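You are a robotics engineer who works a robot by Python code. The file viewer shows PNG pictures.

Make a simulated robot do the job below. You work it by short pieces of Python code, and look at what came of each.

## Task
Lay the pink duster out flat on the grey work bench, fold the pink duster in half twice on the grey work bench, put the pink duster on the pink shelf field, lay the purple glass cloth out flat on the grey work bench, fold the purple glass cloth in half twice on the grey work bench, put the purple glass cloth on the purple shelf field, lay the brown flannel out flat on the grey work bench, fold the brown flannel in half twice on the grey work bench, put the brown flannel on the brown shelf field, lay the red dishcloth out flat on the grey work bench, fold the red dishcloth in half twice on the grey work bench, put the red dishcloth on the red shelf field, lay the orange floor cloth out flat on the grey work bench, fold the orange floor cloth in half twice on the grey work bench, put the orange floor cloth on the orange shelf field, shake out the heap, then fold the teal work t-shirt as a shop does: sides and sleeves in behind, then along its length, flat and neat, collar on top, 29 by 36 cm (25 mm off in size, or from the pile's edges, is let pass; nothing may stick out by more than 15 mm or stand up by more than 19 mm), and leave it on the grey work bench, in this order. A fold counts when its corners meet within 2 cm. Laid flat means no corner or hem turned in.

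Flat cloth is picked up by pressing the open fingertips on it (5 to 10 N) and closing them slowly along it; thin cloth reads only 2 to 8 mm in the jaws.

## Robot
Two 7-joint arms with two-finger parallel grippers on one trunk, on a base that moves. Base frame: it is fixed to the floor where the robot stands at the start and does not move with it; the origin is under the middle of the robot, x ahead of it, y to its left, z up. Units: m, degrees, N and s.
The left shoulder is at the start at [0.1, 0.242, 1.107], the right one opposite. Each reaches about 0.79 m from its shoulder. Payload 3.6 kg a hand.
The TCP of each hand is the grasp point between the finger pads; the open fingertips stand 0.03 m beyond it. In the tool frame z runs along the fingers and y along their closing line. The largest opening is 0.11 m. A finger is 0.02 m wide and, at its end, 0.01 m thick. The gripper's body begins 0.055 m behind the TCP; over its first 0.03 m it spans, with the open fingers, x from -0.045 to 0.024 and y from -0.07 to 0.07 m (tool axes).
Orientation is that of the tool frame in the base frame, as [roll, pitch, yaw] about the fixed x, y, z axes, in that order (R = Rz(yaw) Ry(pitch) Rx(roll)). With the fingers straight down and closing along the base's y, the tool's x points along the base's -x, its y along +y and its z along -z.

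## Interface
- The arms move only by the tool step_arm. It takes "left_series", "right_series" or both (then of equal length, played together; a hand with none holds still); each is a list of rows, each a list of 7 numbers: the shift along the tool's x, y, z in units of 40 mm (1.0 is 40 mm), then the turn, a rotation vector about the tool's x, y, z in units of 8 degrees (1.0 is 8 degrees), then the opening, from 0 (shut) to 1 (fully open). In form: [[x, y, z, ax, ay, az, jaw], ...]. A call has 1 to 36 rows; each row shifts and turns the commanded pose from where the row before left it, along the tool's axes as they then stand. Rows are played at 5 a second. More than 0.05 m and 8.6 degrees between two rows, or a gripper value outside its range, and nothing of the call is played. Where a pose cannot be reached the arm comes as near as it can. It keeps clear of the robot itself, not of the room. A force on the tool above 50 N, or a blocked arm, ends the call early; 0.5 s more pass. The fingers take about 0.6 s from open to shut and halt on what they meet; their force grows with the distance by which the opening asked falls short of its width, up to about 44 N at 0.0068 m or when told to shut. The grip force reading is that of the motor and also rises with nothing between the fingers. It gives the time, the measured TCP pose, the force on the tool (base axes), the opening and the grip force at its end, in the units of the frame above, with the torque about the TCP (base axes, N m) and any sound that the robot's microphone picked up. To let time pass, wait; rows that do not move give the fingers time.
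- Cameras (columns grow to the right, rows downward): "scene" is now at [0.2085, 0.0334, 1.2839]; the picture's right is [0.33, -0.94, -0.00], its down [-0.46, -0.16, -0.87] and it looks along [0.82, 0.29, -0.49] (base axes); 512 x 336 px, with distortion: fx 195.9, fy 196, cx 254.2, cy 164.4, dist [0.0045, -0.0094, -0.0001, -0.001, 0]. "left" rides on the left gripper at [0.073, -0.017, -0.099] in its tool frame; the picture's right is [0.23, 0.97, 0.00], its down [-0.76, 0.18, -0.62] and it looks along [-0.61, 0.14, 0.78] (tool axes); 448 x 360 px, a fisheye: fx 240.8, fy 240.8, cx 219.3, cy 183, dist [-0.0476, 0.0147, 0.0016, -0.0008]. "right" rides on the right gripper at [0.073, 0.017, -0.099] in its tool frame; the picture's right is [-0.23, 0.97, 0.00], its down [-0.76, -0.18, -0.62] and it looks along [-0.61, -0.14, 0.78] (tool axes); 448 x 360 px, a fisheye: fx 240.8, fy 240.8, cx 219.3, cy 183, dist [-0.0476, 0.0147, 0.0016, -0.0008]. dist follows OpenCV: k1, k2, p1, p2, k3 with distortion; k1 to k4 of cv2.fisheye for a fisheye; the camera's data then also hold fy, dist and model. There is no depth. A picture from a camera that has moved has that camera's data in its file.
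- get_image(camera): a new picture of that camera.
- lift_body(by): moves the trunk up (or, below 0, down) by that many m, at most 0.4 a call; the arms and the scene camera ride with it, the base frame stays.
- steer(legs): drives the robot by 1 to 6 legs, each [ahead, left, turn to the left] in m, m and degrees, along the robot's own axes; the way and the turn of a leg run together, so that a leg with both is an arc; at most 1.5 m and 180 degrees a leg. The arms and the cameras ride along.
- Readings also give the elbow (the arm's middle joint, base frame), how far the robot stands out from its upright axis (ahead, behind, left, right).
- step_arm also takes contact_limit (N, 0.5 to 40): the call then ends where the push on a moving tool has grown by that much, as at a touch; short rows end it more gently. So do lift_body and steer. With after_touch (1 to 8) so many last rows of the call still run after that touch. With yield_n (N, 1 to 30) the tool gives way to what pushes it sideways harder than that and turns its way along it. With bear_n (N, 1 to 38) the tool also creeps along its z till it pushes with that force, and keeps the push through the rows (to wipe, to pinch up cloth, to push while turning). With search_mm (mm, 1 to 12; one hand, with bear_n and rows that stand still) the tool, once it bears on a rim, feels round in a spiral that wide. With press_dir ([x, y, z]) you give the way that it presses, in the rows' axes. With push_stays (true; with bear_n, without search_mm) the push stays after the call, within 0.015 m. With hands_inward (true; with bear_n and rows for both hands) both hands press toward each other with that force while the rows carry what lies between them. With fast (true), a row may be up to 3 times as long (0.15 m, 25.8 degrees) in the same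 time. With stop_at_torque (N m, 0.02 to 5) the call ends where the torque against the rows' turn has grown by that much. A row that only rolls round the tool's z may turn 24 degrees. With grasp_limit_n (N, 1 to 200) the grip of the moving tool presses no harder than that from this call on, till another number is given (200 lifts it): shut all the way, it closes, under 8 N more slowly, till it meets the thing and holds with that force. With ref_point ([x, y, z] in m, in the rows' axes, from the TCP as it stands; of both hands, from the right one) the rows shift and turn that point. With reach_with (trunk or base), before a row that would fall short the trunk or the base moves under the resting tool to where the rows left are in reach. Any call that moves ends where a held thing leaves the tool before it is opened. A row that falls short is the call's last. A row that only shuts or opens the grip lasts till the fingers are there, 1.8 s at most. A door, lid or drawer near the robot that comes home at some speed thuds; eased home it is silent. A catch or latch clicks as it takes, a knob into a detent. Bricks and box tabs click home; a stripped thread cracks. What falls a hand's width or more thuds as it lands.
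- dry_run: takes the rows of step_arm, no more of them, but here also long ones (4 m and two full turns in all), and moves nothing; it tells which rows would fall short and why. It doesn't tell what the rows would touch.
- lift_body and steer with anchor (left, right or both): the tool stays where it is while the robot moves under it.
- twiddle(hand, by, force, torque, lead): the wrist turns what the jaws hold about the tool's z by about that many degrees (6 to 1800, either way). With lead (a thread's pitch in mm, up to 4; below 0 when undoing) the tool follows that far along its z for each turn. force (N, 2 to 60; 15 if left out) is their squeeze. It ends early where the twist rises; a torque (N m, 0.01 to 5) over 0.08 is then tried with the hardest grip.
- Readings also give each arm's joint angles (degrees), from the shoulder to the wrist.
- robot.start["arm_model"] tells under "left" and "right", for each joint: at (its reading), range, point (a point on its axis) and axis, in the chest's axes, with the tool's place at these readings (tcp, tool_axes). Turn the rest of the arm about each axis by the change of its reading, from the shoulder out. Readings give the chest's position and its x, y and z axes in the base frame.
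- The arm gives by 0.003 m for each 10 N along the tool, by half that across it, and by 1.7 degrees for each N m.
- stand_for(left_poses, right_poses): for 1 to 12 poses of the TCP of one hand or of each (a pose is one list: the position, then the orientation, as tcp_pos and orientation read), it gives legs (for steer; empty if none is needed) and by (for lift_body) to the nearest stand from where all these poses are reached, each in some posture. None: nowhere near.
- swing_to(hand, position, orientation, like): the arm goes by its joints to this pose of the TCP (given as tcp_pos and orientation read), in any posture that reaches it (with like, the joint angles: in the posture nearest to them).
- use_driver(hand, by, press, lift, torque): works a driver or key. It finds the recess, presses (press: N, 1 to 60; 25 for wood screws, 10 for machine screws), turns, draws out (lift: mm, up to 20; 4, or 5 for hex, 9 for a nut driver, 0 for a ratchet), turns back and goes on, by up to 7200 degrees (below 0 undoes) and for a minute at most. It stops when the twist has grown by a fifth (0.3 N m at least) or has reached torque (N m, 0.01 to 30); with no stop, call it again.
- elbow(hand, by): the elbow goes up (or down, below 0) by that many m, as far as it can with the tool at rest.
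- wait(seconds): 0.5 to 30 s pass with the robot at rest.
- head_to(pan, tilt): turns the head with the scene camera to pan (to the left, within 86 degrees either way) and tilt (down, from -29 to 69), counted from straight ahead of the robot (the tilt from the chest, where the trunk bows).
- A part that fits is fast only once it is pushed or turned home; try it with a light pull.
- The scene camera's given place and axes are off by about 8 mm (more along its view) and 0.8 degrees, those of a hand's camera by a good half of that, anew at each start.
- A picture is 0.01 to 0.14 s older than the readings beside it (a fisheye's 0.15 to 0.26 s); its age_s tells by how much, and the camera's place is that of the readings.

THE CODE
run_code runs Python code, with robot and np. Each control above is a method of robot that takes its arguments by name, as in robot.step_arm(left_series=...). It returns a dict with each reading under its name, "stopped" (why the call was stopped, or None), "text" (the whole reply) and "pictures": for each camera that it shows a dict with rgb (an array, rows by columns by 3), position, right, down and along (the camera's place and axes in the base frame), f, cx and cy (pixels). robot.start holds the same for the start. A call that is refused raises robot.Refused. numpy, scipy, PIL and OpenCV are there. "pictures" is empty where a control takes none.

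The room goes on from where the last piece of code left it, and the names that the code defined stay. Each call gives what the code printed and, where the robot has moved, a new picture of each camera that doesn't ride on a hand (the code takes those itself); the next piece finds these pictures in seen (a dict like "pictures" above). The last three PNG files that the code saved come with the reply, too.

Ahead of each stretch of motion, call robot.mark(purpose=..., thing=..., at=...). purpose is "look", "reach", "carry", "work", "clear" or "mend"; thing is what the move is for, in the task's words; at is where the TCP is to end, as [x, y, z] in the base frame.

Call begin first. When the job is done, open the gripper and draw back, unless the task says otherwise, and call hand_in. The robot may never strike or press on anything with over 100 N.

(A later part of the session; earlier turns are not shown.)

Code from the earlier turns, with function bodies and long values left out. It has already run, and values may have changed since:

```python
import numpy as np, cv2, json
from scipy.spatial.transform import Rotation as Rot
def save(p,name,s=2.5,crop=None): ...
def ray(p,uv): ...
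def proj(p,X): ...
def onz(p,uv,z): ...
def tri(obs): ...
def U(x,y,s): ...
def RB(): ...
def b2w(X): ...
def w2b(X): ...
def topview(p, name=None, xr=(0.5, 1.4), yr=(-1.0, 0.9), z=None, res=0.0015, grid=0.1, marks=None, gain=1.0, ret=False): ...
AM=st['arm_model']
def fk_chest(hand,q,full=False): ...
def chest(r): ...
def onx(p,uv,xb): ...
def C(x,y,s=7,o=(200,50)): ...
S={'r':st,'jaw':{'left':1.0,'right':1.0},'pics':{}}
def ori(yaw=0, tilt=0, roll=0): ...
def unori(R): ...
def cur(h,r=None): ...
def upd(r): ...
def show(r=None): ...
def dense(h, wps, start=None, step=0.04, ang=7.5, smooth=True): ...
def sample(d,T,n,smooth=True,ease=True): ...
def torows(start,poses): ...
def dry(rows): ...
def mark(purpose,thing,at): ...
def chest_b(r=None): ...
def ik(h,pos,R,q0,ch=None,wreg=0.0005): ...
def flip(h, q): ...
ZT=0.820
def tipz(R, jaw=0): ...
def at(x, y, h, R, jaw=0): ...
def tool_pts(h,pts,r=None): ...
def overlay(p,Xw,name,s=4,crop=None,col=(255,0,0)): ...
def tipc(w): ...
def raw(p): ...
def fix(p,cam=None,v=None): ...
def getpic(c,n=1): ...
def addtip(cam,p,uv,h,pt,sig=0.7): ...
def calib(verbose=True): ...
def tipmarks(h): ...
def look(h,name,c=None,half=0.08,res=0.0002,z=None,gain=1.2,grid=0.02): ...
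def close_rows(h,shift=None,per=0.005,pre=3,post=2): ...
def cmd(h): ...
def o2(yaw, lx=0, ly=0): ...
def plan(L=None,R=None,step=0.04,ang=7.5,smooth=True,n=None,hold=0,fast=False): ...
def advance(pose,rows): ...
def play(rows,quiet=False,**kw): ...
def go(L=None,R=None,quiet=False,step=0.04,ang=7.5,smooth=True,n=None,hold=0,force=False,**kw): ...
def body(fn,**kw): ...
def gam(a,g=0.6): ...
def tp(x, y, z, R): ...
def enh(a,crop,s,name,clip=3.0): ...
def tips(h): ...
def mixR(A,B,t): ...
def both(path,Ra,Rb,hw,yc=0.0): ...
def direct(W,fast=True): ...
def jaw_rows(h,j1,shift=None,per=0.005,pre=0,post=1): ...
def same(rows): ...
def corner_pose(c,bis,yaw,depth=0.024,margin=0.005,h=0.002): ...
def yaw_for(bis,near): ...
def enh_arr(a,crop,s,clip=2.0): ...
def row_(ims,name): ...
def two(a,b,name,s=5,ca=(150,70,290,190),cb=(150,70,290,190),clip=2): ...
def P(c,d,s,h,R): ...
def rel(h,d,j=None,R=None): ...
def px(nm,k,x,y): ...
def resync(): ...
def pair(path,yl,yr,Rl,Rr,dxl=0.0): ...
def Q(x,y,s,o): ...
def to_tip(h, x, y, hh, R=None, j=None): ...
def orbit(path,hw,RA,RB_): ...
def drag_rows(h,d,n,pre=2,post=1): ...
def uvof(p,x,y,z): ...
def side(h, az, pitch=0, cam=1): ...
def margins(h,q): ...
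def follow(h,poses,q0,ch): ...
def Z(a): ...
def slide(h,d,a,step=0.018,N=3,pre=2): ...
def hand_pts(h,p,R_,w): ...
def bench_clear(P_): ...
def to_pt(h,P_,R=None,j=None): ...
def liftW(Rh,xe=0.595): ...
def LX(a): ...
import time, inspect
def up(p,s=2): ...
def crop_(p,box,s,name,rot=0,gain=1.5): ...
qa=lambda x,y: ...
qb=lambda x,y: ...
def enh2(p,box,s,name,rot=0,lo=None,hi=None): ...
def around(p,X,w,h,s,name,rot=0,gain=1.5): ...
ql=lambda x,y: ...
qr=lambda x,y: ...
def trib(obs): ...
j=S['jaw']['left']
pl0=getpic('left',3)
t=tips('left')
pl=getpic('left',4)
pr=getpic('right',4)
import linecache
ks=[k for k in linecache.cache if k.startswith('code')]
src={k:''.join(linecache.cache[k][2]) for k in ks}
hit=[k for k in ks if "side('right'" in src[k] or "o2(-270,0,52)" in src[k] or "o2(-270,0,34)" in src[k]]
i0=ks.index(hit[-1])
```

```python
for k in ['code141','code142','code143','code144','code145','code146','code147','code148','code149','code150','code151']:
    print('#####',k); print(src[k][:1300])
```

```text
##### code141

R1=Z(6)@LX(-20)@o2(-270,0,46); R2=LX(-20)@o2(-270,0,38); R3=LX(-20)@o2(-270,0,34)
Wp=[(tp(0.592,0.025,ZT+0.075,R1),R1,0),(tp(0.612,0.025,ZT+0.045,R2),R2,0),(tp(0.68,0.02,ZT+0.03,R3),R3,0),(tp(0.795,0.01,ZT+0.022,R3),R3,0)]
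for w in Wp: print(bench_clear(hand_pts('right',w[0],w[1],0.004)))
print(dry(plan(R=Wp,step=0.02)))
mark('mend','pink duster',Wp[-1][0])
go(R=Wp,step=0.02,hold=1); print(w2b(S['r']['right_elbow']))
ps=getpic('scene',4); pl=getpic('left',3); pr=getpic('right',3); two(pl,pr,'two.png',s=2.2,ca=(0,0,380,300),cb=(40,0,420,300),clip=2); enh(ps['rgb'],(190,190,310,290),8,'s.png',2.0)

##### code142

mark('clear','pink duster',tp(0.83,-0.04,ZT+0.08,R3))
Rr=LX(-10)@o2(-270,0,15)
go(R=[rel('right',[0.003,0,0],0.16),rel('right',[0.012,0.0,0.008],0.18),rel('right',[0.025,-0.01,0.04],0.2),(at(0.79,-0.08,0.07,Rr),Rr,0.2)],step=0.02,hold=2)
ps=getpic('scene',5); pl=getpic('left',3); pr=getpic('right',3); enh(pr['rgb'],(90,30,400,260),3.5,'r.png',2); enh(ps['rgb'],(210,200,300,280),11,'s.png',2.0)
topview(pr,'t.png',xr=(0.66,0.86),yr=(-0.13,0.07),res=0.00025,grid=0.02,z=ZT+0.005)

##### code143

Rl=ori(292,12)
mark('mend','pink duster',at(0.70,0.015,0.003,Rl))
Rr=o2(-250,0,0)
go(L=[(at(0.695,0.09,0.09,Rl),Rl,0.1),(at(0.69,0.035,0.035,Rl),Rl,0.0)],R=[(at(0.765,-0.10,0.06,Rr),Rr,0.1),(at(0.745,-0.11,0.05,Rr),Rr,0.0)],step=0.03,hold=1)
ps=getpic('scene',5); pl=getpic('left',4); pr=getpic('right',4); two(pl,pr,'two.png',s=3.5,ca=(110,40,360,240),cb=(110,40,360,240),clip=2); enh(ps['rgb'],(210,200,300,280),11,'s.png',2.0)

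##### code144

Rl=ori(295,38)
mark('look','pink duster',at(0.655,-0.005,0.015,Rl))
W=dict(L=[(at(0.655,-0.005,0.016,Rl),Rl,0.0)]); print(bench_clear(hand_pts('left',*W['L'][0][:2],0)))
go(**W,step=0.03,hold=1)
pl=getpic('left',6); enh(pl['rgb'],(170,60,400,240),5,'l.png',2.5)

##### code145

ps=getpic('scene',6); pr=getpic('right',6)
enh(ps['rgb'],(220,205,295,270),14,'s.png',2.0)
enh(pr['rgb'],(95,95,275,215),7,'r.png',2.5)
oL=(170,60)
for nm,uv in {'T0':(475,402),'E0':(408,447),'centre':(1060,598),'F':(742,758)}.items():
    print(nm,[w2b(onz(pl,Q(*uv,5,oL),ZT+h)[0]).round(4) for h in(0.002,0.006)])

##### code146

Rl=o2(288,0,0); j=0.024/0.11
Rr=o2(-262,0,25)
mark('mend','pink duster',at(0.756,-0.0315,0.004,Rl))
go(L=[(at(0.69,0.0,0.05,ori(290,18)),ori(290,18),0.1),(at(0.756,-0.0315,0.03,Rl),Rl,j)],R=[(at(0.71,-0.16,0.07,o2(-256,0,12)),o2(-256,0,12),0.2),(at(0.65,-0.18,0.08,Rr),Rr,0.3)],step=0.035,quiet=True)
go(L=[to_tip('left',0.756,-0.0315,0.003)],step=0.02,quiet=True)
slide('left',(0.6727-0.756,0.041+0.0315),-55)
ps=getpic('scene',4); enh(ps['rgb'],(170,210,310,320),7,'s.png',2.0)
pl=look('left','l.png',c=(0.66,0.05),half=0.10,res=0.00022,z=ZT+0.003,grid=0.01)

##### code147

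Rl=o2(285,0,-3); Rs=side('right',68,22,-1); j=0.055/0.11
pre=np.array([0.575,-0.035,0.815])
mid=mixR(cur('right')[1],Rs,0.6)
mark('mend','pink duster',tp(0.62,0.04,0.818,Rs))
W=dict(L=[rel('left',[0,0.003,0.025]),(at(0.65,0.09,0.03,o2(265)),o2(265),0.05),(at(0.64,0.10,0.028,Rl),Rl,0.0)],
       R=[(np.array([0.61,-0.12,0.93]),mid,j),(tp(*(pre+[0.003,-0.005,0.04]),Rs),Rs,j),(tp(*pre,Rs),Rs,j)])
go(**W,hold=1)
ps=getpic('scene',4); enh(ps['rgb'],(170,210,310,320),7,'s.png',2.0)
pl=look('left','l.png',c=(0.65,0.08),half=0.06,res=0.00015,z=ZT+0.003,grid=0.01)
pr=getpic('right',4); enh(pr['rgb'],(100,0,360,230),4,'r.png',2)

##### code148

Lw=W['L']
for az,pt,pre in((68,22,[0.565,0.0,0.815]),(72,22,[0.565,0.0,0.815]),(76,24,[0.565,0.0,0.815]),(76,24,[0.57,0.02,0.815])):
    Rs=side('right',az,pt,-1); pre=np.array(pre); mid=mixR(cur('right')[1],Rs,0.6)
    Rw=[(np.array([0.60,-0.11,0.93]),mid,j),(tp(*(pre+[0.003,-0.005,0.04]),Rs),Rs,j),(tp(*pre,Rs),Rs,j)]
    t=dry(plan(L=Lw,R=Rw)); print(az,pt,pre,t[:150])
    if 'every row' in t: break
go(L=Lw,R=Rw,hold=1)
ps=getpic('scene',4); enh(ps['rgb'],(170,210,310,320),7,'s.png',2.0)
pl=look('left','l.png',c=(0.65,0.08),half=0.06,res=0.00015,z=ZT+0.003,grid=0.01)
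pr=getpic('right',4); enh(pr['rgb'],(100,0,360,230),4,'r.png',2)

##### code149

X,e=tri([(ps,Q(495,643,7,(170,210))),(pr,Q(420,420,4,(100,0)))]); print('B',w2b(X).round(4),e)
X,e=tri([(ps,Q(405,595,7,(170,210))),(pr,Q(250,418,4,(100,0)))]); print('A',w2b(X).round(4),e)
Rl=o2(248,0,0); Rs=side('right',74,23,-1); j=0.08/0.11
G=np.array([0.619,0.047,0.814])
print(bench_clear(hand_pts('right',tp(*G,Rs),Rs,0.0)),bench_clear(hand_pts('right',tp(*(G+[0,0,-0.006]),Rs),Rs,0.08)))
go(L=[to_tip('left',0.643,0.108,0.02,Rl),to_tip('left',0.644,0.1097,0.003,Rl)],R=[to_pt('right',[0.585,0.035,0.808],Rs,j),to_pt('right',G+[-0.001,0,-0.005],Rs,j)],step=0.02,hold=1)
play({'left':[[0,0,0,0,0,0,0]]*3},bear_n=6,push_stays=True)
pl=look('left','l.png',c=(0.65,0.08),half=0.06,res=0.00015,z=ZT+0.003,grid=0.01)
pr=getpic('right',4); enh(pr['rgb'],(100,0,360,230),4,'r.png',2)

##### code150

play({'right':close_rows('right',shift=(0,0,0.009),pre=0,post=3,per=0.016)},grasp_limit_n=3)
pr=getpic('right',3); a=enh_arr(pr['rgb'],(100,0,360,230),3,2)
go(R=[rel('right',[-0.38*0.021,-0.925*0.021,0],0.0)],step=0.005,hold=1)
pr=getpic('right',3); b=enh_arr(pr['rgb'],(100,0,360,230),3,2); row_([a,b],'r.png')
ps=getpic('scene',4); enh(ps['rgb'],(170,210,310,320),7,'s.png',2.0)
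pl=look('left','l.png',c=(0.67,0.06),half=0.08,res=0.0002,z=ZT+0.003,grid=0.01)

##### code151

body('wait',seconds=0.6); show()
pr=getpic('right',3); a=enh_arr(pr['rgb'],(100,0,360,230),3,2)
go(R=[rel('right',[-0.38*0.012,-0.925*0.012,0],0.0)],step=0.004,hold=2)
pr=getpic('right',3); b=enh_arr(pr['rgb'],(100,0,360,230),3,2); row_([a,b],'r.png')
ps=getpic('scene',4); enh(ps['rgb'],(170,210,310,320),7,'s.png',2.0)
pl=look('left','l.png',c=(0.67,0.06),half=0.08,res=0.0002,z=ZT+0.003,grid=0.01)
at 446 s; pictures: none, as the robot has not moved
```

```python
def vdry(h,W,off=(0,0,0),step=0.12,ang=20):
    W2=[(np.array(p)+np.array(off),R_,j) for p,R_,j in W]
    D=dense(h,W2,start=cmd(h),step=step,ang=ang); T=D[0]; n=max(1,int(np.ceil(T[-1])))
    rows=torows(cmd(h),sample(D,T,n,False))
    return robot.dry_run(**{h+'_series':rows})['text'] if n<=36 else 'too long %d'%n
def rollz(R_,a): return R_@Rot.from_euler('z',a,degrees=True).as_matrix()
for off in [(0.1,0,0),(0.2,0,0),(0.2,-0.1,0),(0.2,-0.2,0),(0.15,-0.2,0),(0.25,-0.1,0)]:
  for az in (0,15):
    Rs=side('right',az,18,-1)
    W=[(tp(0.56,-0.01,0.84,Rs),Rs,0.4),(tp(0.63,-0.01,0.818,Rs),Rs,0.4),(tp(0.63,-0.01,0.95,Rs),Rs,0)]
    print(off,az,vdry('right',W,off)[:160])
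```

```text
(0.1, 0, 0) 0 right hand would fall short: row 1, 2, 3, 4, 5, 6 (row 1: joint 5 at its end (1 is at the shoulder); short by 0.016 m and 12.0 degrees; the last pose is in reac
(0.1, 0, 0) 15 right hand would fall short: row 1, 2, 3, 4, 5, 6 (row 1: joint 5 at its end (1 is at the shoulder); short by 0.016 m and 12.0 degrees; the last pose is in reac
(0.2, 0, 0) 0 right hand would fall short: row 1, 2, 3, 4, 5, 6 (row 1: joint 5 at its end (1 is at the shoulder); short by 0.028 m and 12.0 degrees; the last pose is in reac
(0.2, 0, 0) 15 right hand would fall short: row 1, 2, 3, 4, 5, 6 (row 1: joint 5 at its end (1 is at the shoulder); short by 0.028 m and 12.0 degrees; the last pose is in reac
(0.2, -0.1, 0) 0 right hand would fall short: row 1, 2, 3, 4, 5, 6 (row 1: joint 5 at its end (1 is at the shoulder); short by 0.025 m and 12.0 degrees; the last pose is in reac
(0.2, -0.1, 0) 15 right hand would fall short: row 1, 2, 3, 4, 5, 6 (row 1: joint 5 at its end (1 is at the shoulder); short by 0.024 m and 12.0 degrees; another posture of the a
(0.2, -0.2, 0) 0 right hand would fall short: row 1, 2, 3, 4, 5, 6 (row 1: joint 5 at its end (1 is at the shoulder); short by 0.029 m and 12.0 degrees; another posture of the a
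(0.2, -0.2, 0) 15 right hand would fall short: row 1, 2, 3, 4, 5, 6 (row 1: joint 5 at its end (1 is at the shoulder); short by 0.029 m and 11.0 degrees; another posture of the a
(0.15, -0.2, 0) 0 right hand would fall short: row 1, 2, 3, 4, 5, 6 (row 1: joint 5 at its end (1 is at the shoulder); short by 0.023 m and 12.0 degrees; another posture of the a
(0.15, -0.2, 0) 15 right hand would fall short: row 1, 2, 3, 4, 5, 6 (row 1: joint 5 at its end (1 is at the shoulder); short by 0.024 m and 11.0 degrees; another posture of the a
(0.25, -0.1, 0) 0 right hand would fall short: row 1, 2, 3, 4, 5, 6 (row 1: joint 5 at its end (1 is at the shoulder); short by 0.032 m and 12.0 degrees; the last pose is in reac
(0.25, -0.1, 0) 15 right hand would fall short: row 1, 2, 3, 4, 5, 6 (row 1: joint 5 at its end (1 is at the shoulder); short by 0.032 m and 12.0 degrees; another posture of the a
at 446 s; pictures: scene
```

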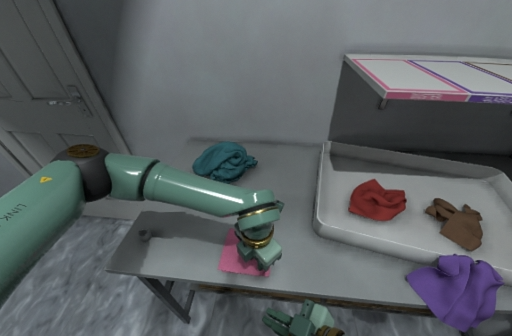

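```python
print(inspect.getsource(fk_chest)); print(list(S['r'].keys()))
qr=np.array(S['r']['right_joints']) if 'right_joints' in S['r'] else None
ch=chest_b(); print(ch)
import json
print({k:(np.round(v,3).tolist() if not isinstance(v,dict) else v) for k,v in AM['right'].items()})
```

```text
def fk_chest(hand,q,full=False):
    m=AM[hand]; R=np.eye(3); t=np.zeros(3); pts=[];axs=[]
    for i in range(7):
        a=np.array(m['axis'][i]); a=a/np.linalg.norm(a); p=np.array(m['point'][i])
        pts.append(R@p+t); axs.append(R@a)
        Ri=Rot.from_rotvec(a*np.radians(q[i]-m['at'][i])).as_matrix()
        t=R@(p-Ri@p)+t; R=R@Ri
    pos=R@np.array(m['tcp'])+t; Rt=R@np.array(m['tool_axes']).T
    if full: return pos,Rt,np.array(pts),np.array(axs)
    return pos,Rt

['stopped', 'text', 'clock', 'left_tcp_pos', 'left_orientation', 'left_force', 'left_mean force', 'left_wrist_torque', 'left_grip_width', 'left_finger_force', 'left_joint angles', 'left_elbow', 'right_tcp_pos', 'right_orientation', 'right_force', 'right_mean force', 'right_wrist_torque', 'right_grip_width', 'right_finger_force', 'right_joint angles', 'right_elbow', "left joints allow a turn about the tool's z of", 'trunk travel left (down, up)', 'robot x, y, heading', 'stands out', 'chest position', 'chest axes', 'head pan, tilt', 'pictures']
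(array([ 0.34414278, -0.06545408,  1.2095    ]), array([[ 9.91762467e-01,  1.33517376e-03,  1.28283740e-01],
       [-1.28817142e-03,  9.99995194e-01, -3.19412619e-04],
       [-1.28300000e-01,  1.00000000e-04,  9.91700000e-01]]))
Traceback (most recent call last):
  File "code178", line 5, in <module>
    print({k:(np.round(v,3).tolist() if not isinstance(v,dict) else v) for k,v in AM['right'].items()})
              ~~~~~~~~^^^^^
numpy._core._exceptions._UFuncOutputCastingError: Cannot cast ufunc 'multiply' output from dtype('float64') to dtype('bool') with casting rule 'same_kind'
at 446 s; pictures: none, as the robot has not moved
```

```python
def Qj(h): return np.array(S['r'][h+'_joint angles'],float)
p,Rr,pts,axs=fk_chest('right',Qj('right'),True)
print(np.round(pts,3)); print(p, S['r']['stands out'])
rng=np.random.default_rng(0)
def sols(h,pos,R_,ch,n=25):
    rg=np.array(AM[h]['range']); out=[]
    for i in range(n):
        q,e=ik(h,pos,R_,rng.uniform(rg[:,0],rg[:,1]),ch)
        if e<1e-3:
            P_=fk_chest(h,q,True)[2]@ch[1].T+ch[0]
            out.append((round(float(margins(h,q).min())),np.round(q).astype(int).tolist(),np.round(P_[3],2).tolist()))
    return sorted(out,reverse=True)
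t0=time.time()
for dx,dy,dz in [(-0.15,0.0,0),(-0.2,0.1,0),(-0.2,0.1,-0.1)]:
  for cam in(-1,1):
    Rs=side('right',0,18,cam); c=(ch[0]+np.array([dx,dy,dz]),ch[1])
    s=sols('right',tp(0.63,-0.01,0.818,Rs),Rs,c,16)
    print(dx,dy,dz,cam); 
    for v in [v for v in s if v[1][5]>0][:2]+[v for v in s if v[1][5]<0][:2]: print('   ',v)
print(time.time()-t0)
```

```text
[[ 0.019 -0.174  0.   ]
 [ 0.019 -0.242  0.   ]
 [-0.015 -0.265 -0.084]
 [-0.071 -0.306 -0.293]
 [ 0.014 -0.261 -0.293]
 [ 0.178 -0.171 -0.233]
 [ 0.203 -0.13  -0.261]]
[ 0.26413872 -0.0307075  -0.32797347] [0.474, 0.308, 0.357, 0.372]
-0.15 0.0 0 -1
-0.15 0.0 0 1
    (23, [56, 0, -109, 84, 121, 113, -17], [0.44, -0.28, 0.99])
    (2, [-2, -21, -34, 84, 84, 43, -33], [0.19, -0.18, 0.92])
    (25, [39, 2, -88, 84, -10, -99, -146], [0.38, -0.29, 0.94])
    (2, [-1, -19, -36, 84, -71, -46, 170], [0.19, -0.19, 0.92])
-0.2 0.1 0 -1
    (25, [19, 10, -54, 93, 110, 66, 147], [0.24, -0.24, 0.91])
    (8, [50, 18, -95, 93, 120, 94, 164], [0.37, -0.28, 0.98])
    (41, [49, 18, -93, 93, -4, -94, 39], [0.36, -0.28, 0.98])
    (24, [71, 11, -123, 93, 21, -107, 68], [0.43, -0.24, 1.06])
-0.2 0.1 0 1
    (41, [49, 18, -94, 93, 120, 94, -16], [0.37, -0.28, 0.98])
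    (7, [0, -16, -20, 93, 111, 30, -52], [0.15, -0.11, 0.91])
    (4, [84, -1, -143, 93, 39, -109, -92], [0.46, -0.18, 1.11])
    (2, [10, 2, -41, 93, -43, -54, 170], [0.2, -0.2, 0.9])
-0.2 0.1 -0.1 -1
    (7, [101, 0, -140, 110, 156, 113, -165], [0.48, -0.19, 1.1])
    (7, [79, 17, -115, 110, 134, 116, 165], [0.45, -0.27, 1.0])
    (34, [70, 20, -105, 110, 23, -113, 50], [0.43, -0.29, 0.96])
    (34, [64, 21, -98, 110, 17, -110, 43], [0.41, -0.29, 0.94])
-0.2 0.1 -0.1 1
    (34, [43, 20, -75, 110, 120, 98, -42], [0.34, -0.29, 0.87])
    (33, [74, 19, -109, 110, 131, 114, -20], [0.44, -0.28, 0.98])
    (34, [65, 21, -99, 110, 18, -111, -136], [0.41, -0.29, 0.94])
    (18, [92, 10, -129, 110, 42, -116, -103], [0.47, -0.24, 1.06])
5.446648597717285
at 446 s; pictures: none, as the robot has not moved
```

```python
for az,pt,gy in [(60,25,-0.043),(55,30,-0.043),(65,25,-0.04),(60,30,-0.01),(50,30,-0.07),(70,25,0.0)]:
    Rs=side('right',az,pt,-1); G=np.array([0.623,gy,0.818]); pre=G-0.055*np.array([np.cos(np.radians(az)),np.sin(np.radians(az)),0])+[-0.012,0,-0.004]
    Rf=side('right',az,43,1); Rh=side('right',az,35,-1)
    W=[(tp(*pre,Rs),Rs,0.5),(tp(*G,Rs),Rs,0.5),(tp(0.66,gy+0.04,0.99,Rh),Rh,0),(tp(0.70,gy+0.08,1.0,Rh),rollz(Rh,-90),0),(tp(0.75,gy+0.12,0.98,Rf),Rf,0),(tp(0.70,gy+0.02,0.828,Rf),Rf,0)]
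    print(az,pt,gy,vdry('right',W)[:200])
```

```text
60 25 -0.043 right hand would fall short: row 7, 8, 9, 10, 11, 12, 13, 14, 15, 16, 17, 18 (row 7: joint 5 at its end (1 is at the shoulder); short by 0.122 m and 6.0 degrees; another posture of the arm reaches the
55 30 -0.043 right hand would fall short: row 6, 7, 8, 9, 10, 11, 12, 13, 14, 15, 16, 17 (row 6: joint 5 at its end (1 is at the shoulder); short by 0.096 m and 3.0 degrees; another posture of the arm reaches the 
65 25 -0.04 right hand would fall short: row 7, 8, 9, 10, 11, 12, 13, 14, 15, 16, 17, 18 (row 7: joint 5 at its end (1 is at the shoulder); short by 0.085 m and 4.0 degrees; another posture of the arm reaches the
60 30 -0.01 right hand would fall short: row 6, 7, 8, 9, 10, 11, 12, 13, 14, 15, 16, 17, 18 (row 6: joint 5 at its end (1 is at the shoulder); short by 0.061 m and 2.0 degrees; the last pose is in reach with the 
50 30 -0.07 right hand would fall short: row 1, 2, 6, 7, 8, 9, 10, 11, 12, 13, 14, 15, 16, 17 (row 1: joint 5 at its end (1 is at the shoulder); short by 0.004 m and 11.0 degrees; another posture of the arm reach
70 25 0.0 right hand would fall short: row 7, 8, 9, 10, 11, 12, 13, 14, 15, 16, 17, 18 (row 7: joint 5 at its end (1 is at the shoulder); short by 0.069 m and 3.0 degrees; the last pose is in reach with the tru
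at 446 s; pictures: scene
```

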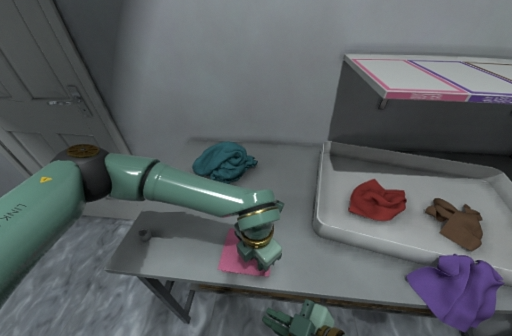

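```python
def trace(h,W,q0,ch,n=4,pr_=True):
    q=np.array(q0,float); prev=None; out=[]
    for p,R_,*_ in W:
        if prev is None: q,e=ik(h,p,R_,q,ch)
        else:
            e=0
            for s in np.linspace(0,1,n+1)[1:]:
                q,e1=ik(h,prev[0]*(1-s)+p*s,mixR(prev[1],R_,s),q,ch); e=max(e,e1)
        prev=(p,R_); el=(fk_chest(h,q,True)[2]@ch[1].T+ch[0])[3]
        out.append((q.copy(),e))
        if pr_: print('  ',np.round(q).astype(int),'e %.3f'%e,'elbow',np.round(el,2))
    return out
for az,pt,gy in [(50,25,-0.055)]:
    Rs=side('right',az,pt,-1); G=np.array([0.623,gy,0.818]); pre=G-0.055*np.array([np.cos(np.radians(az)),np.sin(np.radians(az)),0])+[-0.012,0,-0.004]
    Rf=side('right',az,43,1); Rh=side('right',az,35,-1)
    for sg in(1,-1):
        W=[(tp(*pre,Rs),Rs,0.5),(tp(*G,Rs),Rs,0.5),(tp(0.66,gy+0.04,0.99,Rh),Rh,0),(tp(0.70,gy+0.08,1.0,Rh),rollz(Rh,sg*90),0),(tp(0.75,gy+0.12,0.98,Rf),Rf,0),(tp(0.70,gy+0.02,0.828,Rf),Rf,0)]
        print(az,sg); trace('right',W,[10,25,-60,125,30,-50,-40],ch)
```

```text
50 1
   [-10  41 -51 128 -11 -26 -54] e 0.000 elbow [ 0.3  -0.5   0.96]
   [  2  34 -57 123  -2 -33 -55] e 0.000 elbow [ 0.36 -0.46  0.93]
   [  27   14  -53  141   46 -103  -39] e 0.000 elbow [ 0.48 -0.36  0.92]
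   [   9  -20  -35  130   37 -110   15] e 0.000 elbow [ 0.39 -0.18  0.92]
   [  23  -21  -35  112   39 -111  114] e 0.000 elbow [ 0.47 -0.18  0.94]
   [  5   6 -35 118  37 -79  99] e 0.000 elbow [ 0.37 -0.32  0.89]
50 -1
   [-10  41 -51 128 -11 -26 -54] e 0.000 elbow [ 0.3  -0.5   0.96]
   [  2  34 -57 123  -2 -33 -55] e 0.000 elbow [ 0.36 -0.46  0.93]
   [  27   14  -53  141   46 -103  -39] e 0.000 elbow [ 0.48 -0.36  0.92]
   [  60   19  -75  130   48  -89 -106] e 0.000 elbow [ 0.61 -0.38  1.03]
   [ 109    6 -116  112   51  -52 -170] e 0.000 elbow [ 0.67 -0.32  1.26]
   [  85   22 -126  118   17  -57 -163] e 0.000 elbow [ 0.65 -0.4   1.13]
at 446 s; pictures: none, as the robot has not moved
```

```python
def pose_w(p,R_):
    Rw=RB()@R_
    return [float(v) for v in b2w(np.array(p))],[float(v) for v in Rot.from_matrix(Rw).as_euler('xyz',degrees=True)]
print(pose_w(*cur('right')),S['r']['right_tcp_pos'],S['r']['right_orientation'])
def swing_check(h,q1,w=0.05,n=10):
    ch=chest_b(); q0=Qj(h)
    for s in np.linspace(0,1,n+1):
        q=q0*(1-s)+np.array(q1)*s; p,R_=fk_chest(h,q); p=ch[1]@p+ch[0]; R_=ch[1]@R_
        print(np.round(p,3),bench_clear(hand_pts(h,p,R_,w)))
az,pt=50,25
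Rs=side('right',az,pt,-1); pre=np.array([0.565,-0.115,0.825])
q1,e=ik('right',tp(*pre,Rs),Rs,[-10,41,-51,128,-11,-26,-54],chest_b()); print(q1,e)
swing_check('right',q1,0.006)
```

```text
([0.4927, 0.293, 0.851], [-179.79999999999998, 56.400000000000006, -77.2]) [0.4927, 0.293, 0.851] [-179.8, 56.4, -77.2]
[-14.14185029  44.89004622 -48.72869456 131.37456223 -12.50105293
 -24.27329928 -53.14467834] 4.3934277497274525e-05
[ 0.564 -0.096  0.85 ] (0.0504, 24)
[ 0.555 -0.075  0.878] (0.0695, 28)
[ 0.548 -0.062  0.906] (0.0894, 21)
[ 0.544 -0.059  0.93 ] (0.0837, 21)
[ 0.546 -0.062  0.947] (0.0855, 21)
[ 0.552 -0.071  0.954] (0.0841, 23)
[ 0.56  -0.082  0.951] (0.0782, 23)
[ 0.567 -0.094  0.935] (0.0733, 23)
[ 0.57  -0.107  0.909] (0.0708, 23)
[ 0.564 -0.121  0.875] (0.0592, 31)
[ 0.548 -0.136  0.838] (0.0611, 28)
at 446 s; pictures: none, as the robot has not moved
```

```python
def swing(h,p,R_,like):
    a,b=pose_w(p,R_); r=body('swing_to',hand=h,position=a,orientation=b,like=[float(v) for v in like]); show(r); return r
RL=o2(180); j=0.045/0.11
mark('reach','pink duster',at(0.718,0.0,0.005,RL,j))
go(L=[(at(0.714,-0.005,0.028,o2(172)),o2(172),j),to_tip('left',0.718,0.0,0.006,RL,j)],step=0.025,quiet=True)
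mark('reach','pink duster',tp(*pre,Rs))
swing('right',tp(*pre,Rs),Rs,q1)
mark('work','pink duster',at(0.661,0.0,0.005,RL,j))
slide('left',(0.661-tips('left')[0],0.0),0,step=0.015)
ps=getpic('scene',3); topview(ps,'t.png',xr=(0.5,0.8),yr=(-0.2,0.15),res=0.0004,grid=0.05,z=ZT+0.004)
pr=getpic('right',3); up(pr,2).save('r.png')
```

```text
t 451.6 stopped: None
  left [0.717  0.0019 0.8563] [-179.7    0.2    0. ] F [ 0.9  0.6 -0.1] w 0.0445 g 0.0 q [82, 23, -101, 101, -134, 91, 55]
  right [ 0.5476 -0.1354  0.8362] [ 1.40e+02 -1.00e-01 -6.47e+01] F [-0.7  0.6 -0.3] w 0.0062 g 0.1 q [-14, 45, -50, 132, -14, -25, -51]
  base [ 0.299 -0.063] -0.1 chest [ 0.345 -0.064  1.211] bow 7.3 trunk [-0.323, 0.44]
t 453.1 stopped: None
  left [0.6618 0.0009 0.8529] [-179.8   -0.     0.2] F [ 1.2 -0.1  3.5] w 0.0445 g 0.0 q [80, 25, -103, 112, -140, 93, 65]
  right [ 0.5478 -0.1353  0.8366] [ 1.40e+02 -1.00e-01 -6.47e+01] F [0.1 0.9 0.5] w 0.0062 g 0.0 q [-14, 45, -50, 132, -14, -25, -51]
  base [ 0.299 -0.063] -0.1 chest [ 0.345 -0.064  1.211] bow 7.3 trunk [-0.323, 0.44]
at 453 s; pictures: scene, t.png, r.png
```

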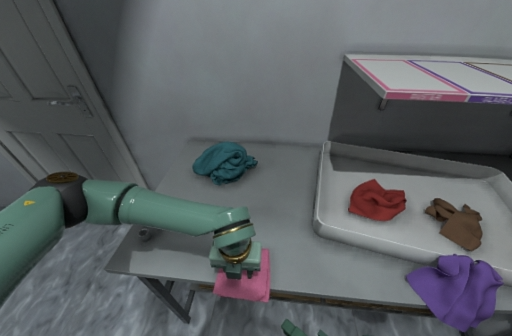

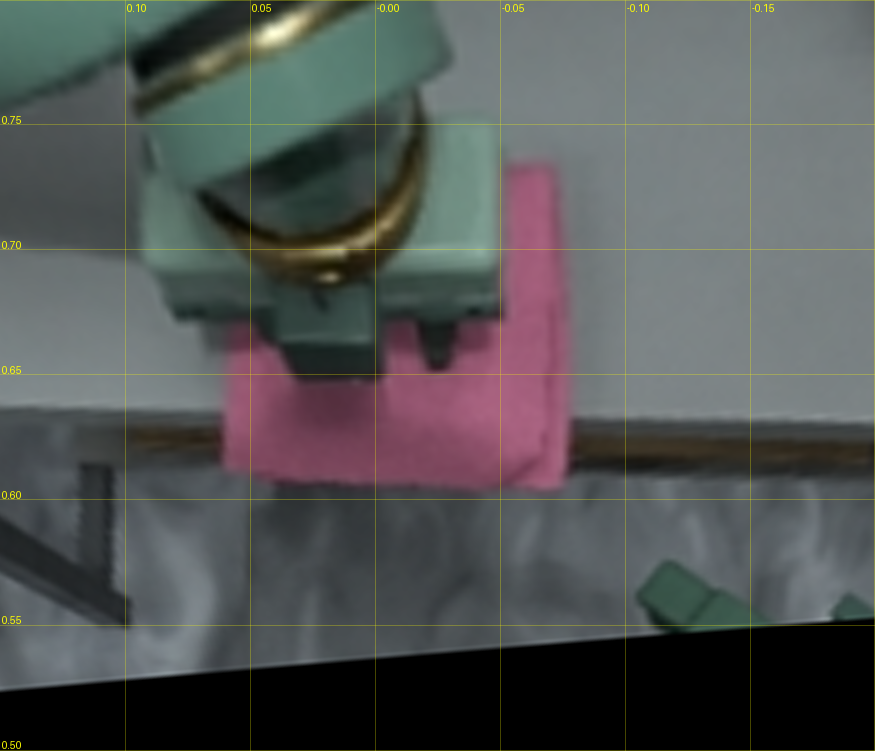

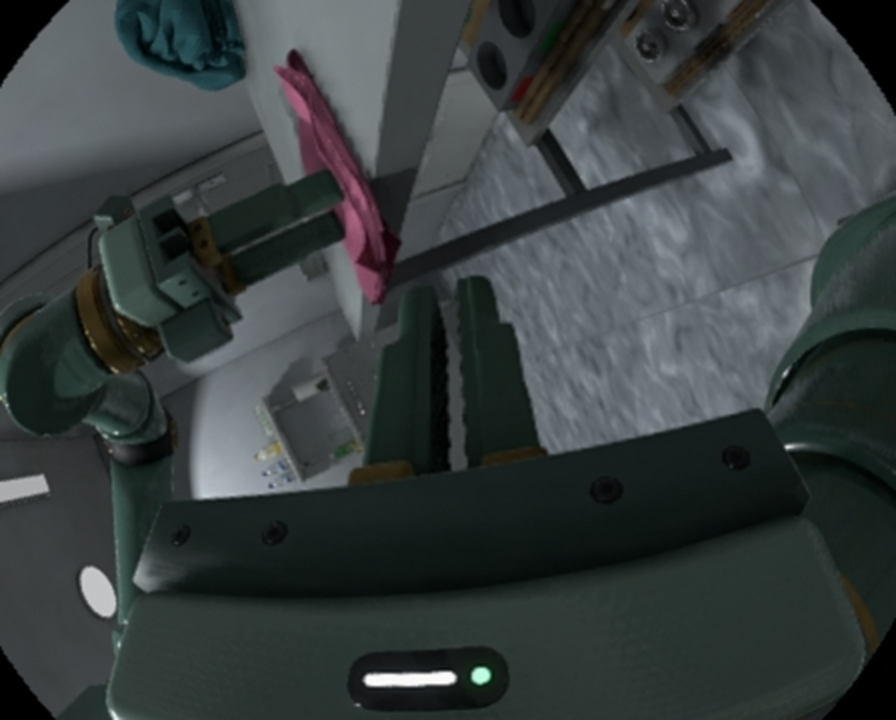

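```python
slide('left',(-0.010,0.0),0,step=0.012,pre=1)
j=0.08/0.11
G=np.array([0.620,-0.039,0.811])
RL=ori(235,20)
for q in (0.08,0.0): print(bench_clear(hand_pts('right',tp(*(G+[0,0,0.012*(q==0)]),Rs),Rs,q)))
mark('reach','pink duster',tp(*G,Rs))
go(L=[rel('left',[0,0,0.03]),(np.array([0.70,0.12,0.93]),RL,0.3)],R=[to_pt('right',[0.566,-0.112,0.818],Rs,0.5),to_pt('right',[0.585,-0.085,0.811],Rs,j)],step=0.03,quiet=True)
go(R=[to_pt('right',G,Rs,j)],step=0.02,hold=1)
ps=getpic('scene',3); topview(ps,'t.png',xr=(0.5,0.8),yr=(-0.2,0.15),res=0.0004,grid=0.05,z=ZT+0.004)
pr=getpic('right',3); crop_(pr,(80,20,340,240),4,'r.png',-90,1.5)
pl=getpic('left',3); up(pl,2).save('l.png')
```

```text
t 453.9 stopped: None
  left [0.6522 0.0012 0.8542] [-1.798e+02  1.000e-01  2.000e-01] F [ 1.2 -0.6  3.4] w 0.0445 g 0.0 q [80, 25, -104, 114, -141, 93, 66]
  right [ 0.5476 -0.1353  0.8367] [ 1.40e+02 -1.00e-01 -6.47e+01] F [0.3 0.3 0. ] w 0.0062 g 0.0 q [-14, 45, -50, 132, -14, -25, -51]
  base [ 0.299 -0.063] -0.1 chest [ 0.345 -0.064  1.211] bow 7.3 trunk [-0.323, 0.44]
(0.0182, 30)
(0.0079, 29)
t 458.2 stopped: None
  left [0.6985 0.1209 0.9299] [-125.    19.9   -0.2] F [-0.4  0.   0.4] w 0.0331 g 0.1 q [74, 52, -80, 112, -117, 96, 83]
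  right [ 0.6006 -0.0589  0.8238] [139.9   0.2 -65.3] F [-0.8  0.1 -0.9] w 0.0796 g 0.1 q [2, 31, -58, 121, -6, -33, -53]
  base [ 0.299 -0.063] -0.1 chest [ 0.345 -0.064  1.211] bow 7.3 trunk [-0.323, 0.44]
at 458 s; pictures: scene, t.png, r.png, l.png
```

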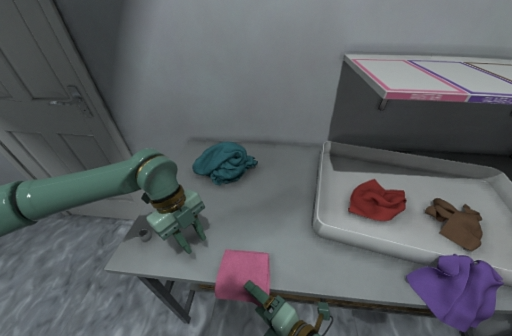

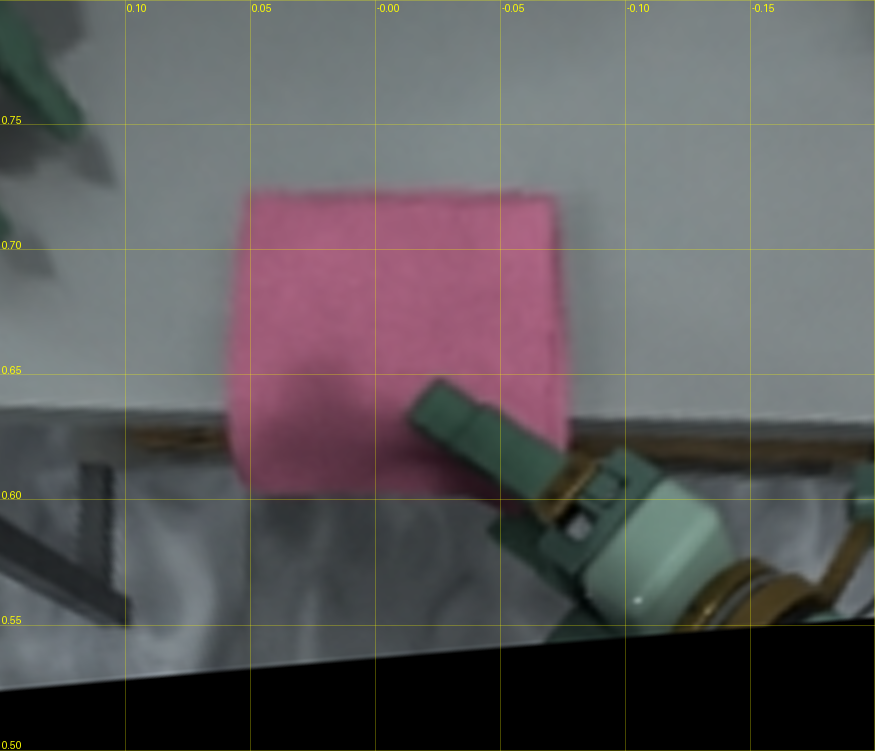

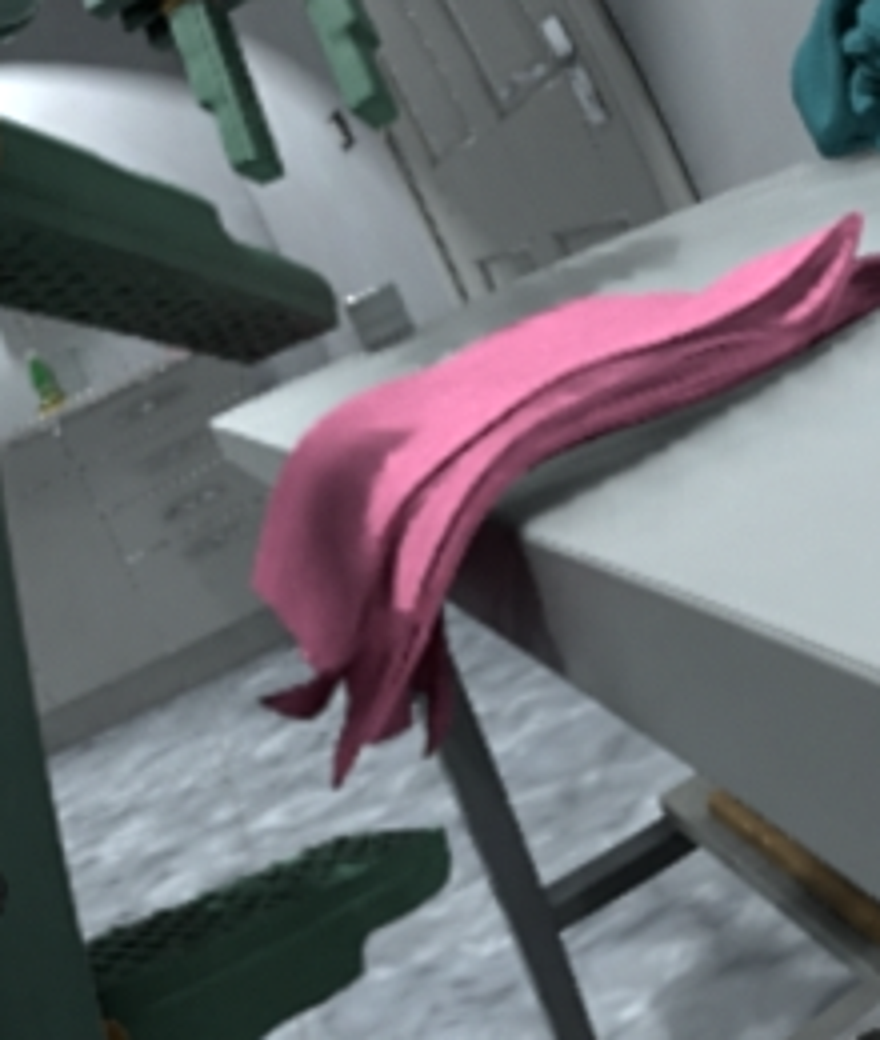

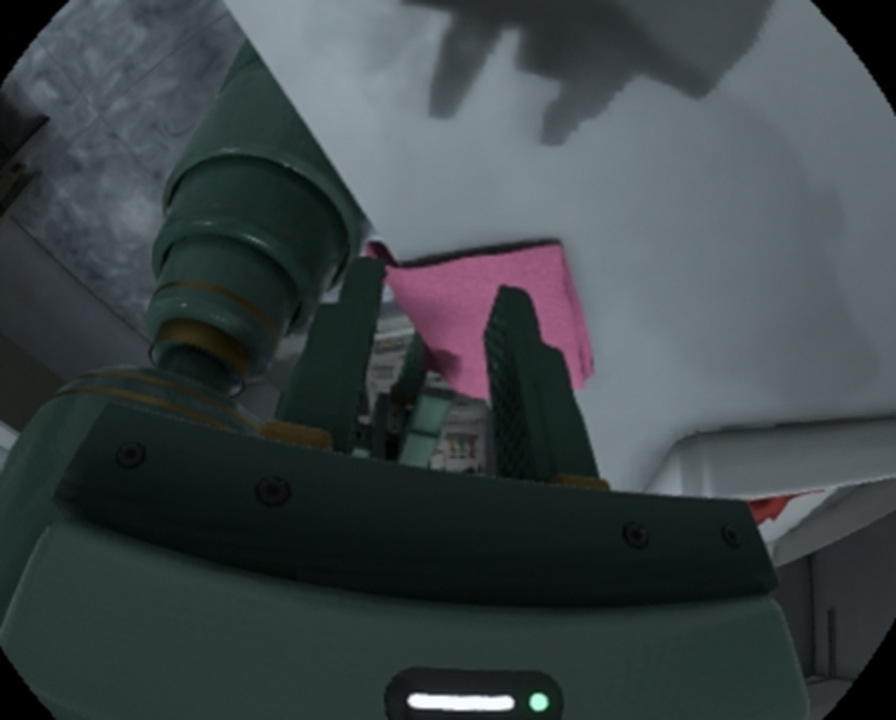

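```python
RL=o2(192); j=0.045/0.11
mark('mend','pink duster',at(0.718,-0.02,0.005,o2(180),j))
go(L=[(at(0.70,0.015,0.03,o2(196)),o2(196),j),to_tip('left',0.700,0.0,0.006,RL,j)],step=0.03,quiet=True)
slide('left',(0.018,-0.02),-12,step=0.012)
ps=getpic('scene',3); topview(ps,'t.png',xr=(0.5,0.8),yr=(-0.2,0.15),res=0.0004,grid=0.05,z=ZT+0.004)
pr=getpic('right',3); crop_(pr,(80,20,340,240),4,'r.png',-90,1.5)
```

```text
t 462.4 stopped: None
  left [ 0.7176 -0.0214  0.8535] [-179.7    0.2   -0.2] F [-0.7  0.4  1.8] w 0.045 g 0.7 q [81, 19, -100, 98, -135, 93, 55]
  right [ 0.6004 -0.0589  0.8238] [139.9   0.2 -65.3] F [-0.3 -0.1 -0.2] w 0.0796 g 0.1 q [2, 31, -58, 121, -6, -33, -53]
  base [ 0.299 -0.063] -0.1 chest [ 0.345 -0.064  1.211] bow 7.3 trunk [-0.323, 0.44]
at 462 s; pictures: scene, t.png, r.png
```

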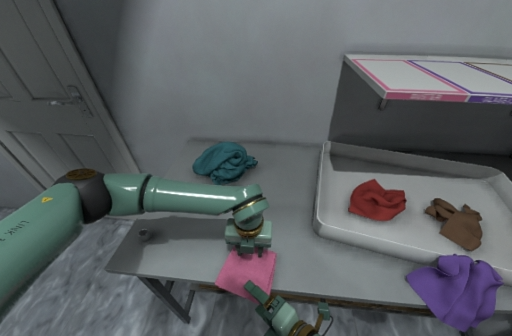

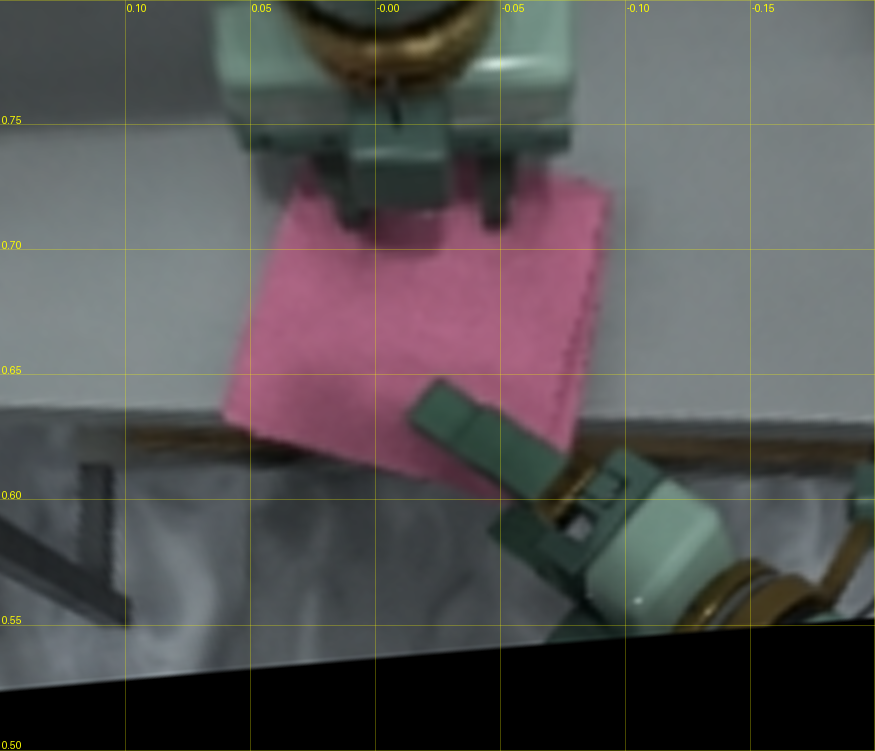

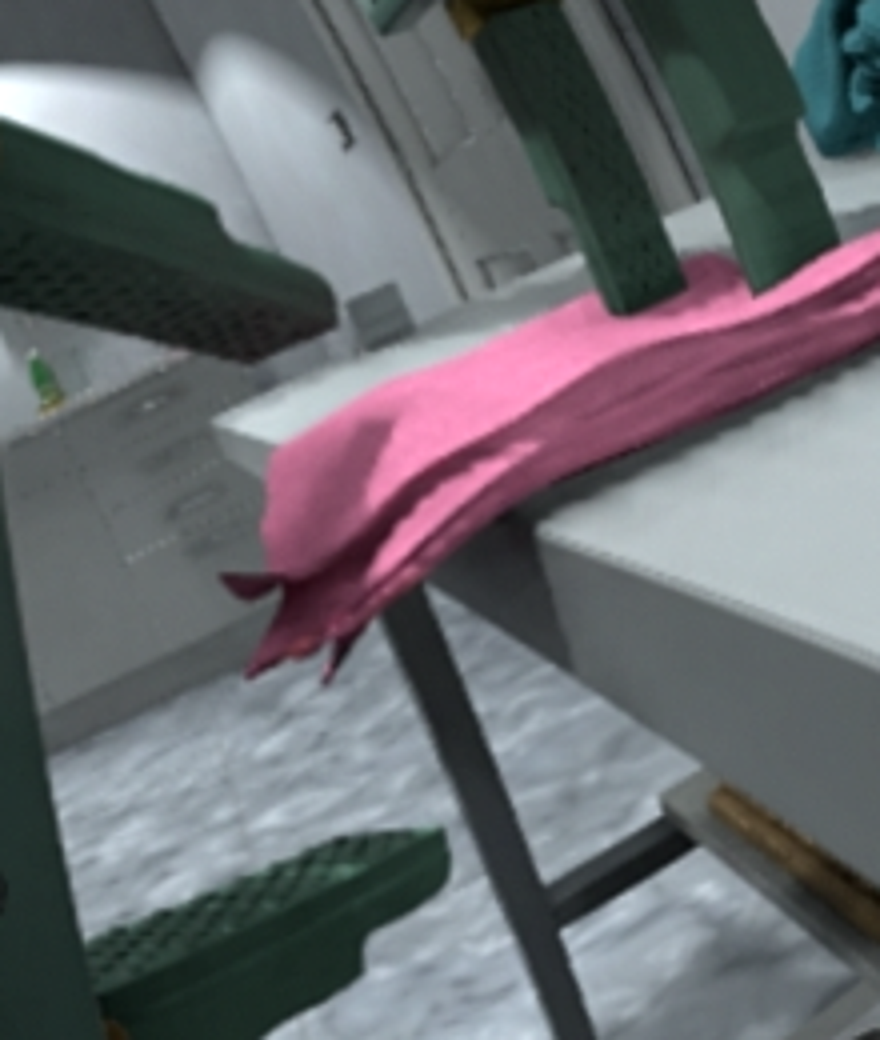

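```python
u=np.array([np.cos(np.radians(50)),np.sin(np.radians(50)),0]); j=0.08/0.11
G1=G+0.0175*u+[0,0.001,0]
print(bench_clear(hand_pts('right',tp(*G1,Rs),Rs,0.08)))
mark('reach','pink duster',tp(0.619,-0.04,0.824,Rs))
go(R=[to_pt('right',G1,Rs,j)],step=0.012,quiet=True)
play({'right':close_rows('right',shift=tuple(-0.0205*u+[0,0,0.013]),pre=0,post=3,per=0.009)})
pr=getpic('right',3); crop_(pr,(80,20,340,240),4,'r.png',-90,1.5)
ps=getpic('scene',3); topview(ps,'t.png',xr=(0.5,0.8),yr=(-0.2,0.15),res=0.0004,grid=0.05,z=ZT+0.004)
print(tips('right'))
```

```text
(0.007, 30)
t 465.7 stopped: None
  left [ 0.7173 -0.0217  0.8535] [-1.797e+02  3.000e-01 -1.000e-01] F [-1.5 -0.4  2.9] w 0.0451 g 0.0 q [81, 19, -100, 98, -135, 92, 55]
  right [ 0.6043 -0.0608  0.838 ] [139.8   0.2 -65.6] F [1.5 0.2 2.6] w 0.0044 g 44.2 q [3, 32, -58, 123, -4, -35, -53]
  base [ 0.299 -0.063] -0.1 chest [ 0.345 -0.064  1.211] bow 7.3 trunk [-0.323, 0.44]
[ 0.62186153 -0.03994631  0.82560694]
at 466 s; pictures: scene, r.png, t.png
```

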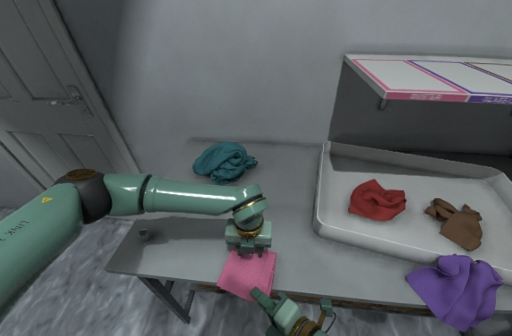

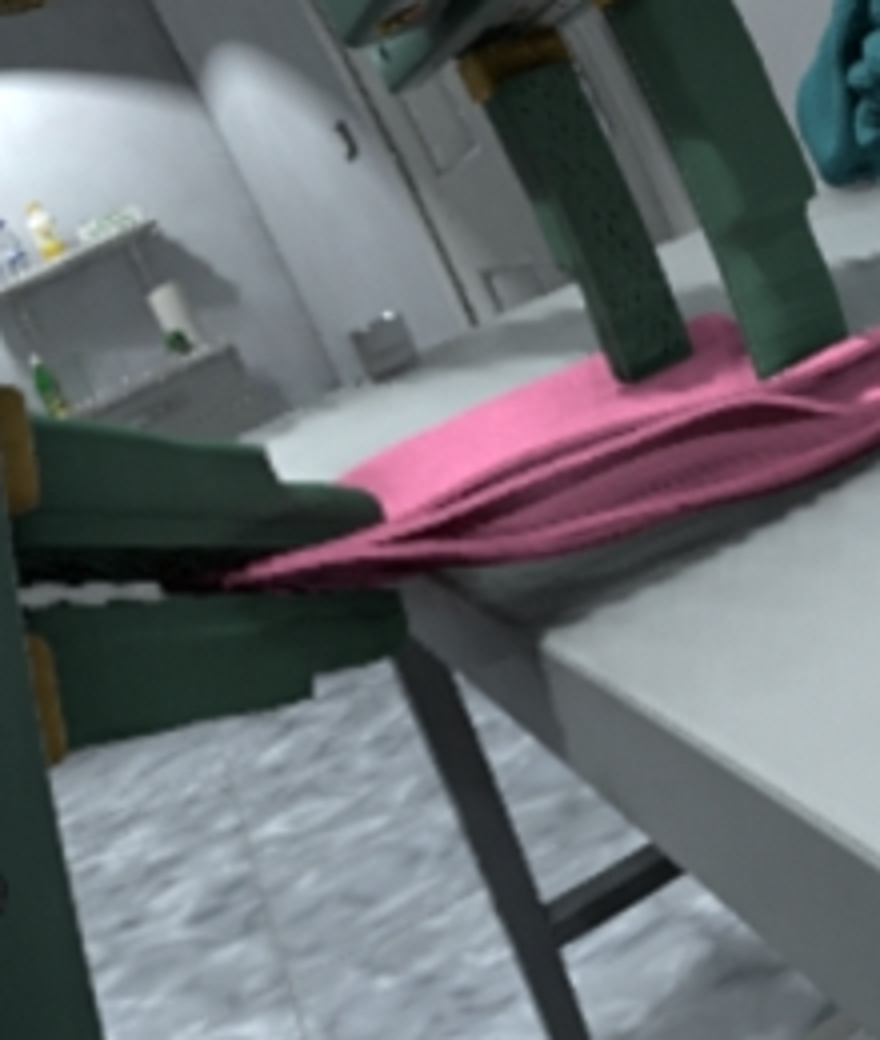

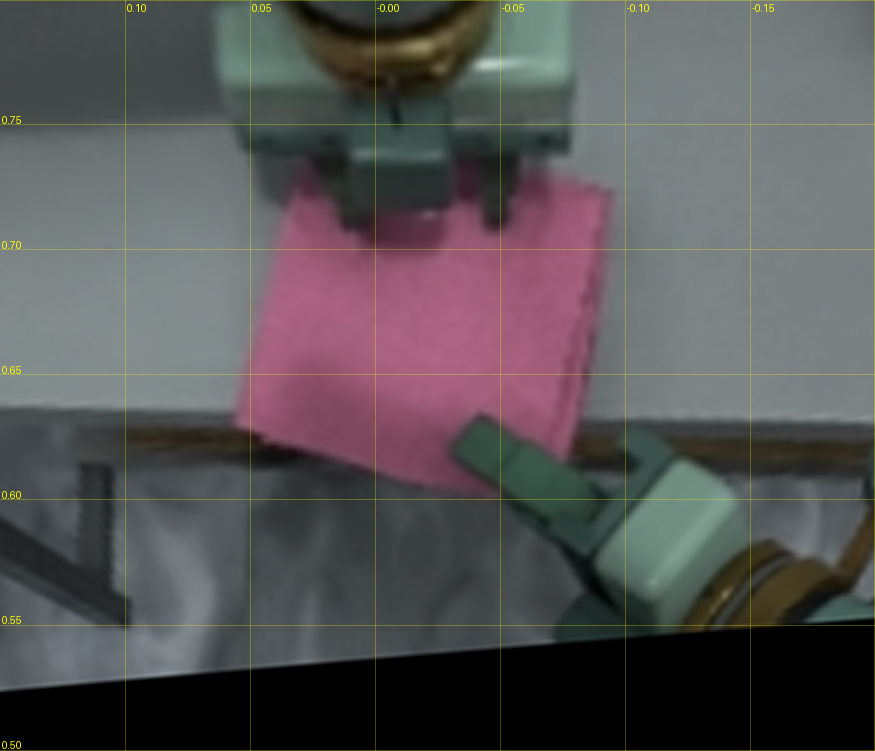

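```python
RL=ori(255,35)
mark('clear','pink duster',[0.74,0.24,0.96])
go(L=[rel('left',[0,0,0.03]),(np.array([0.73,0.10,0.94]),ori(215,15),0.2),(np.array([0.74,0.24,0.96]),RL,0.1)],quiet=True)
Rh=side('right',46,35,-1); Rf=side('right',40,43,1)
Wl=[(tp(0.632,-0.034,0.87,Rs),Rs,0),(tp(0.67,-0.01,0.95,Rh),Rh,0),(tp(0.71,0.01,1.005,Rh),Rh,0)]
mark('mend','pink duster',tp(0.725,-0.05,0.832,Rf))
go(R=Wl,step=0.03,hold=1)
ps=getpic('scene',3); pl=getpic('left',3); pr=getpic('right',3)
row_([crop_(pl,(100,60,340,300),3,None,180,1.4),crop_(pr,(100,0,400,240),3,None,-90,1.4)],'two.png')
crop_(ps,(180,150,330,300),6,'s.png',0,1.3)
```

```text
t 471.0 stopped: None
  left [0.7421 0.2392 0.959 ] [-105.4   35.1    0.3] F [-0.3 -0.2 -0.4] w 0.0108 g 0.2 q [71, 66, -72, 95, -94, 94, 69]
  right [ 0.6937 -0.008   1.024 ] [136.1   0.3 -55.5] F [ 0.5 -0.2  0.4] w 0.0043 g 43.8 q [31, 5, -49, 132, 46, -106, -40]
  base [ 0.299 -0.063] -0.1 chest [ 0.345 -0.064  1.21 ] bow 7.4 trunk [-0.323, 0.44]
at 472 s; pictures: scene, two.png, s.png
```

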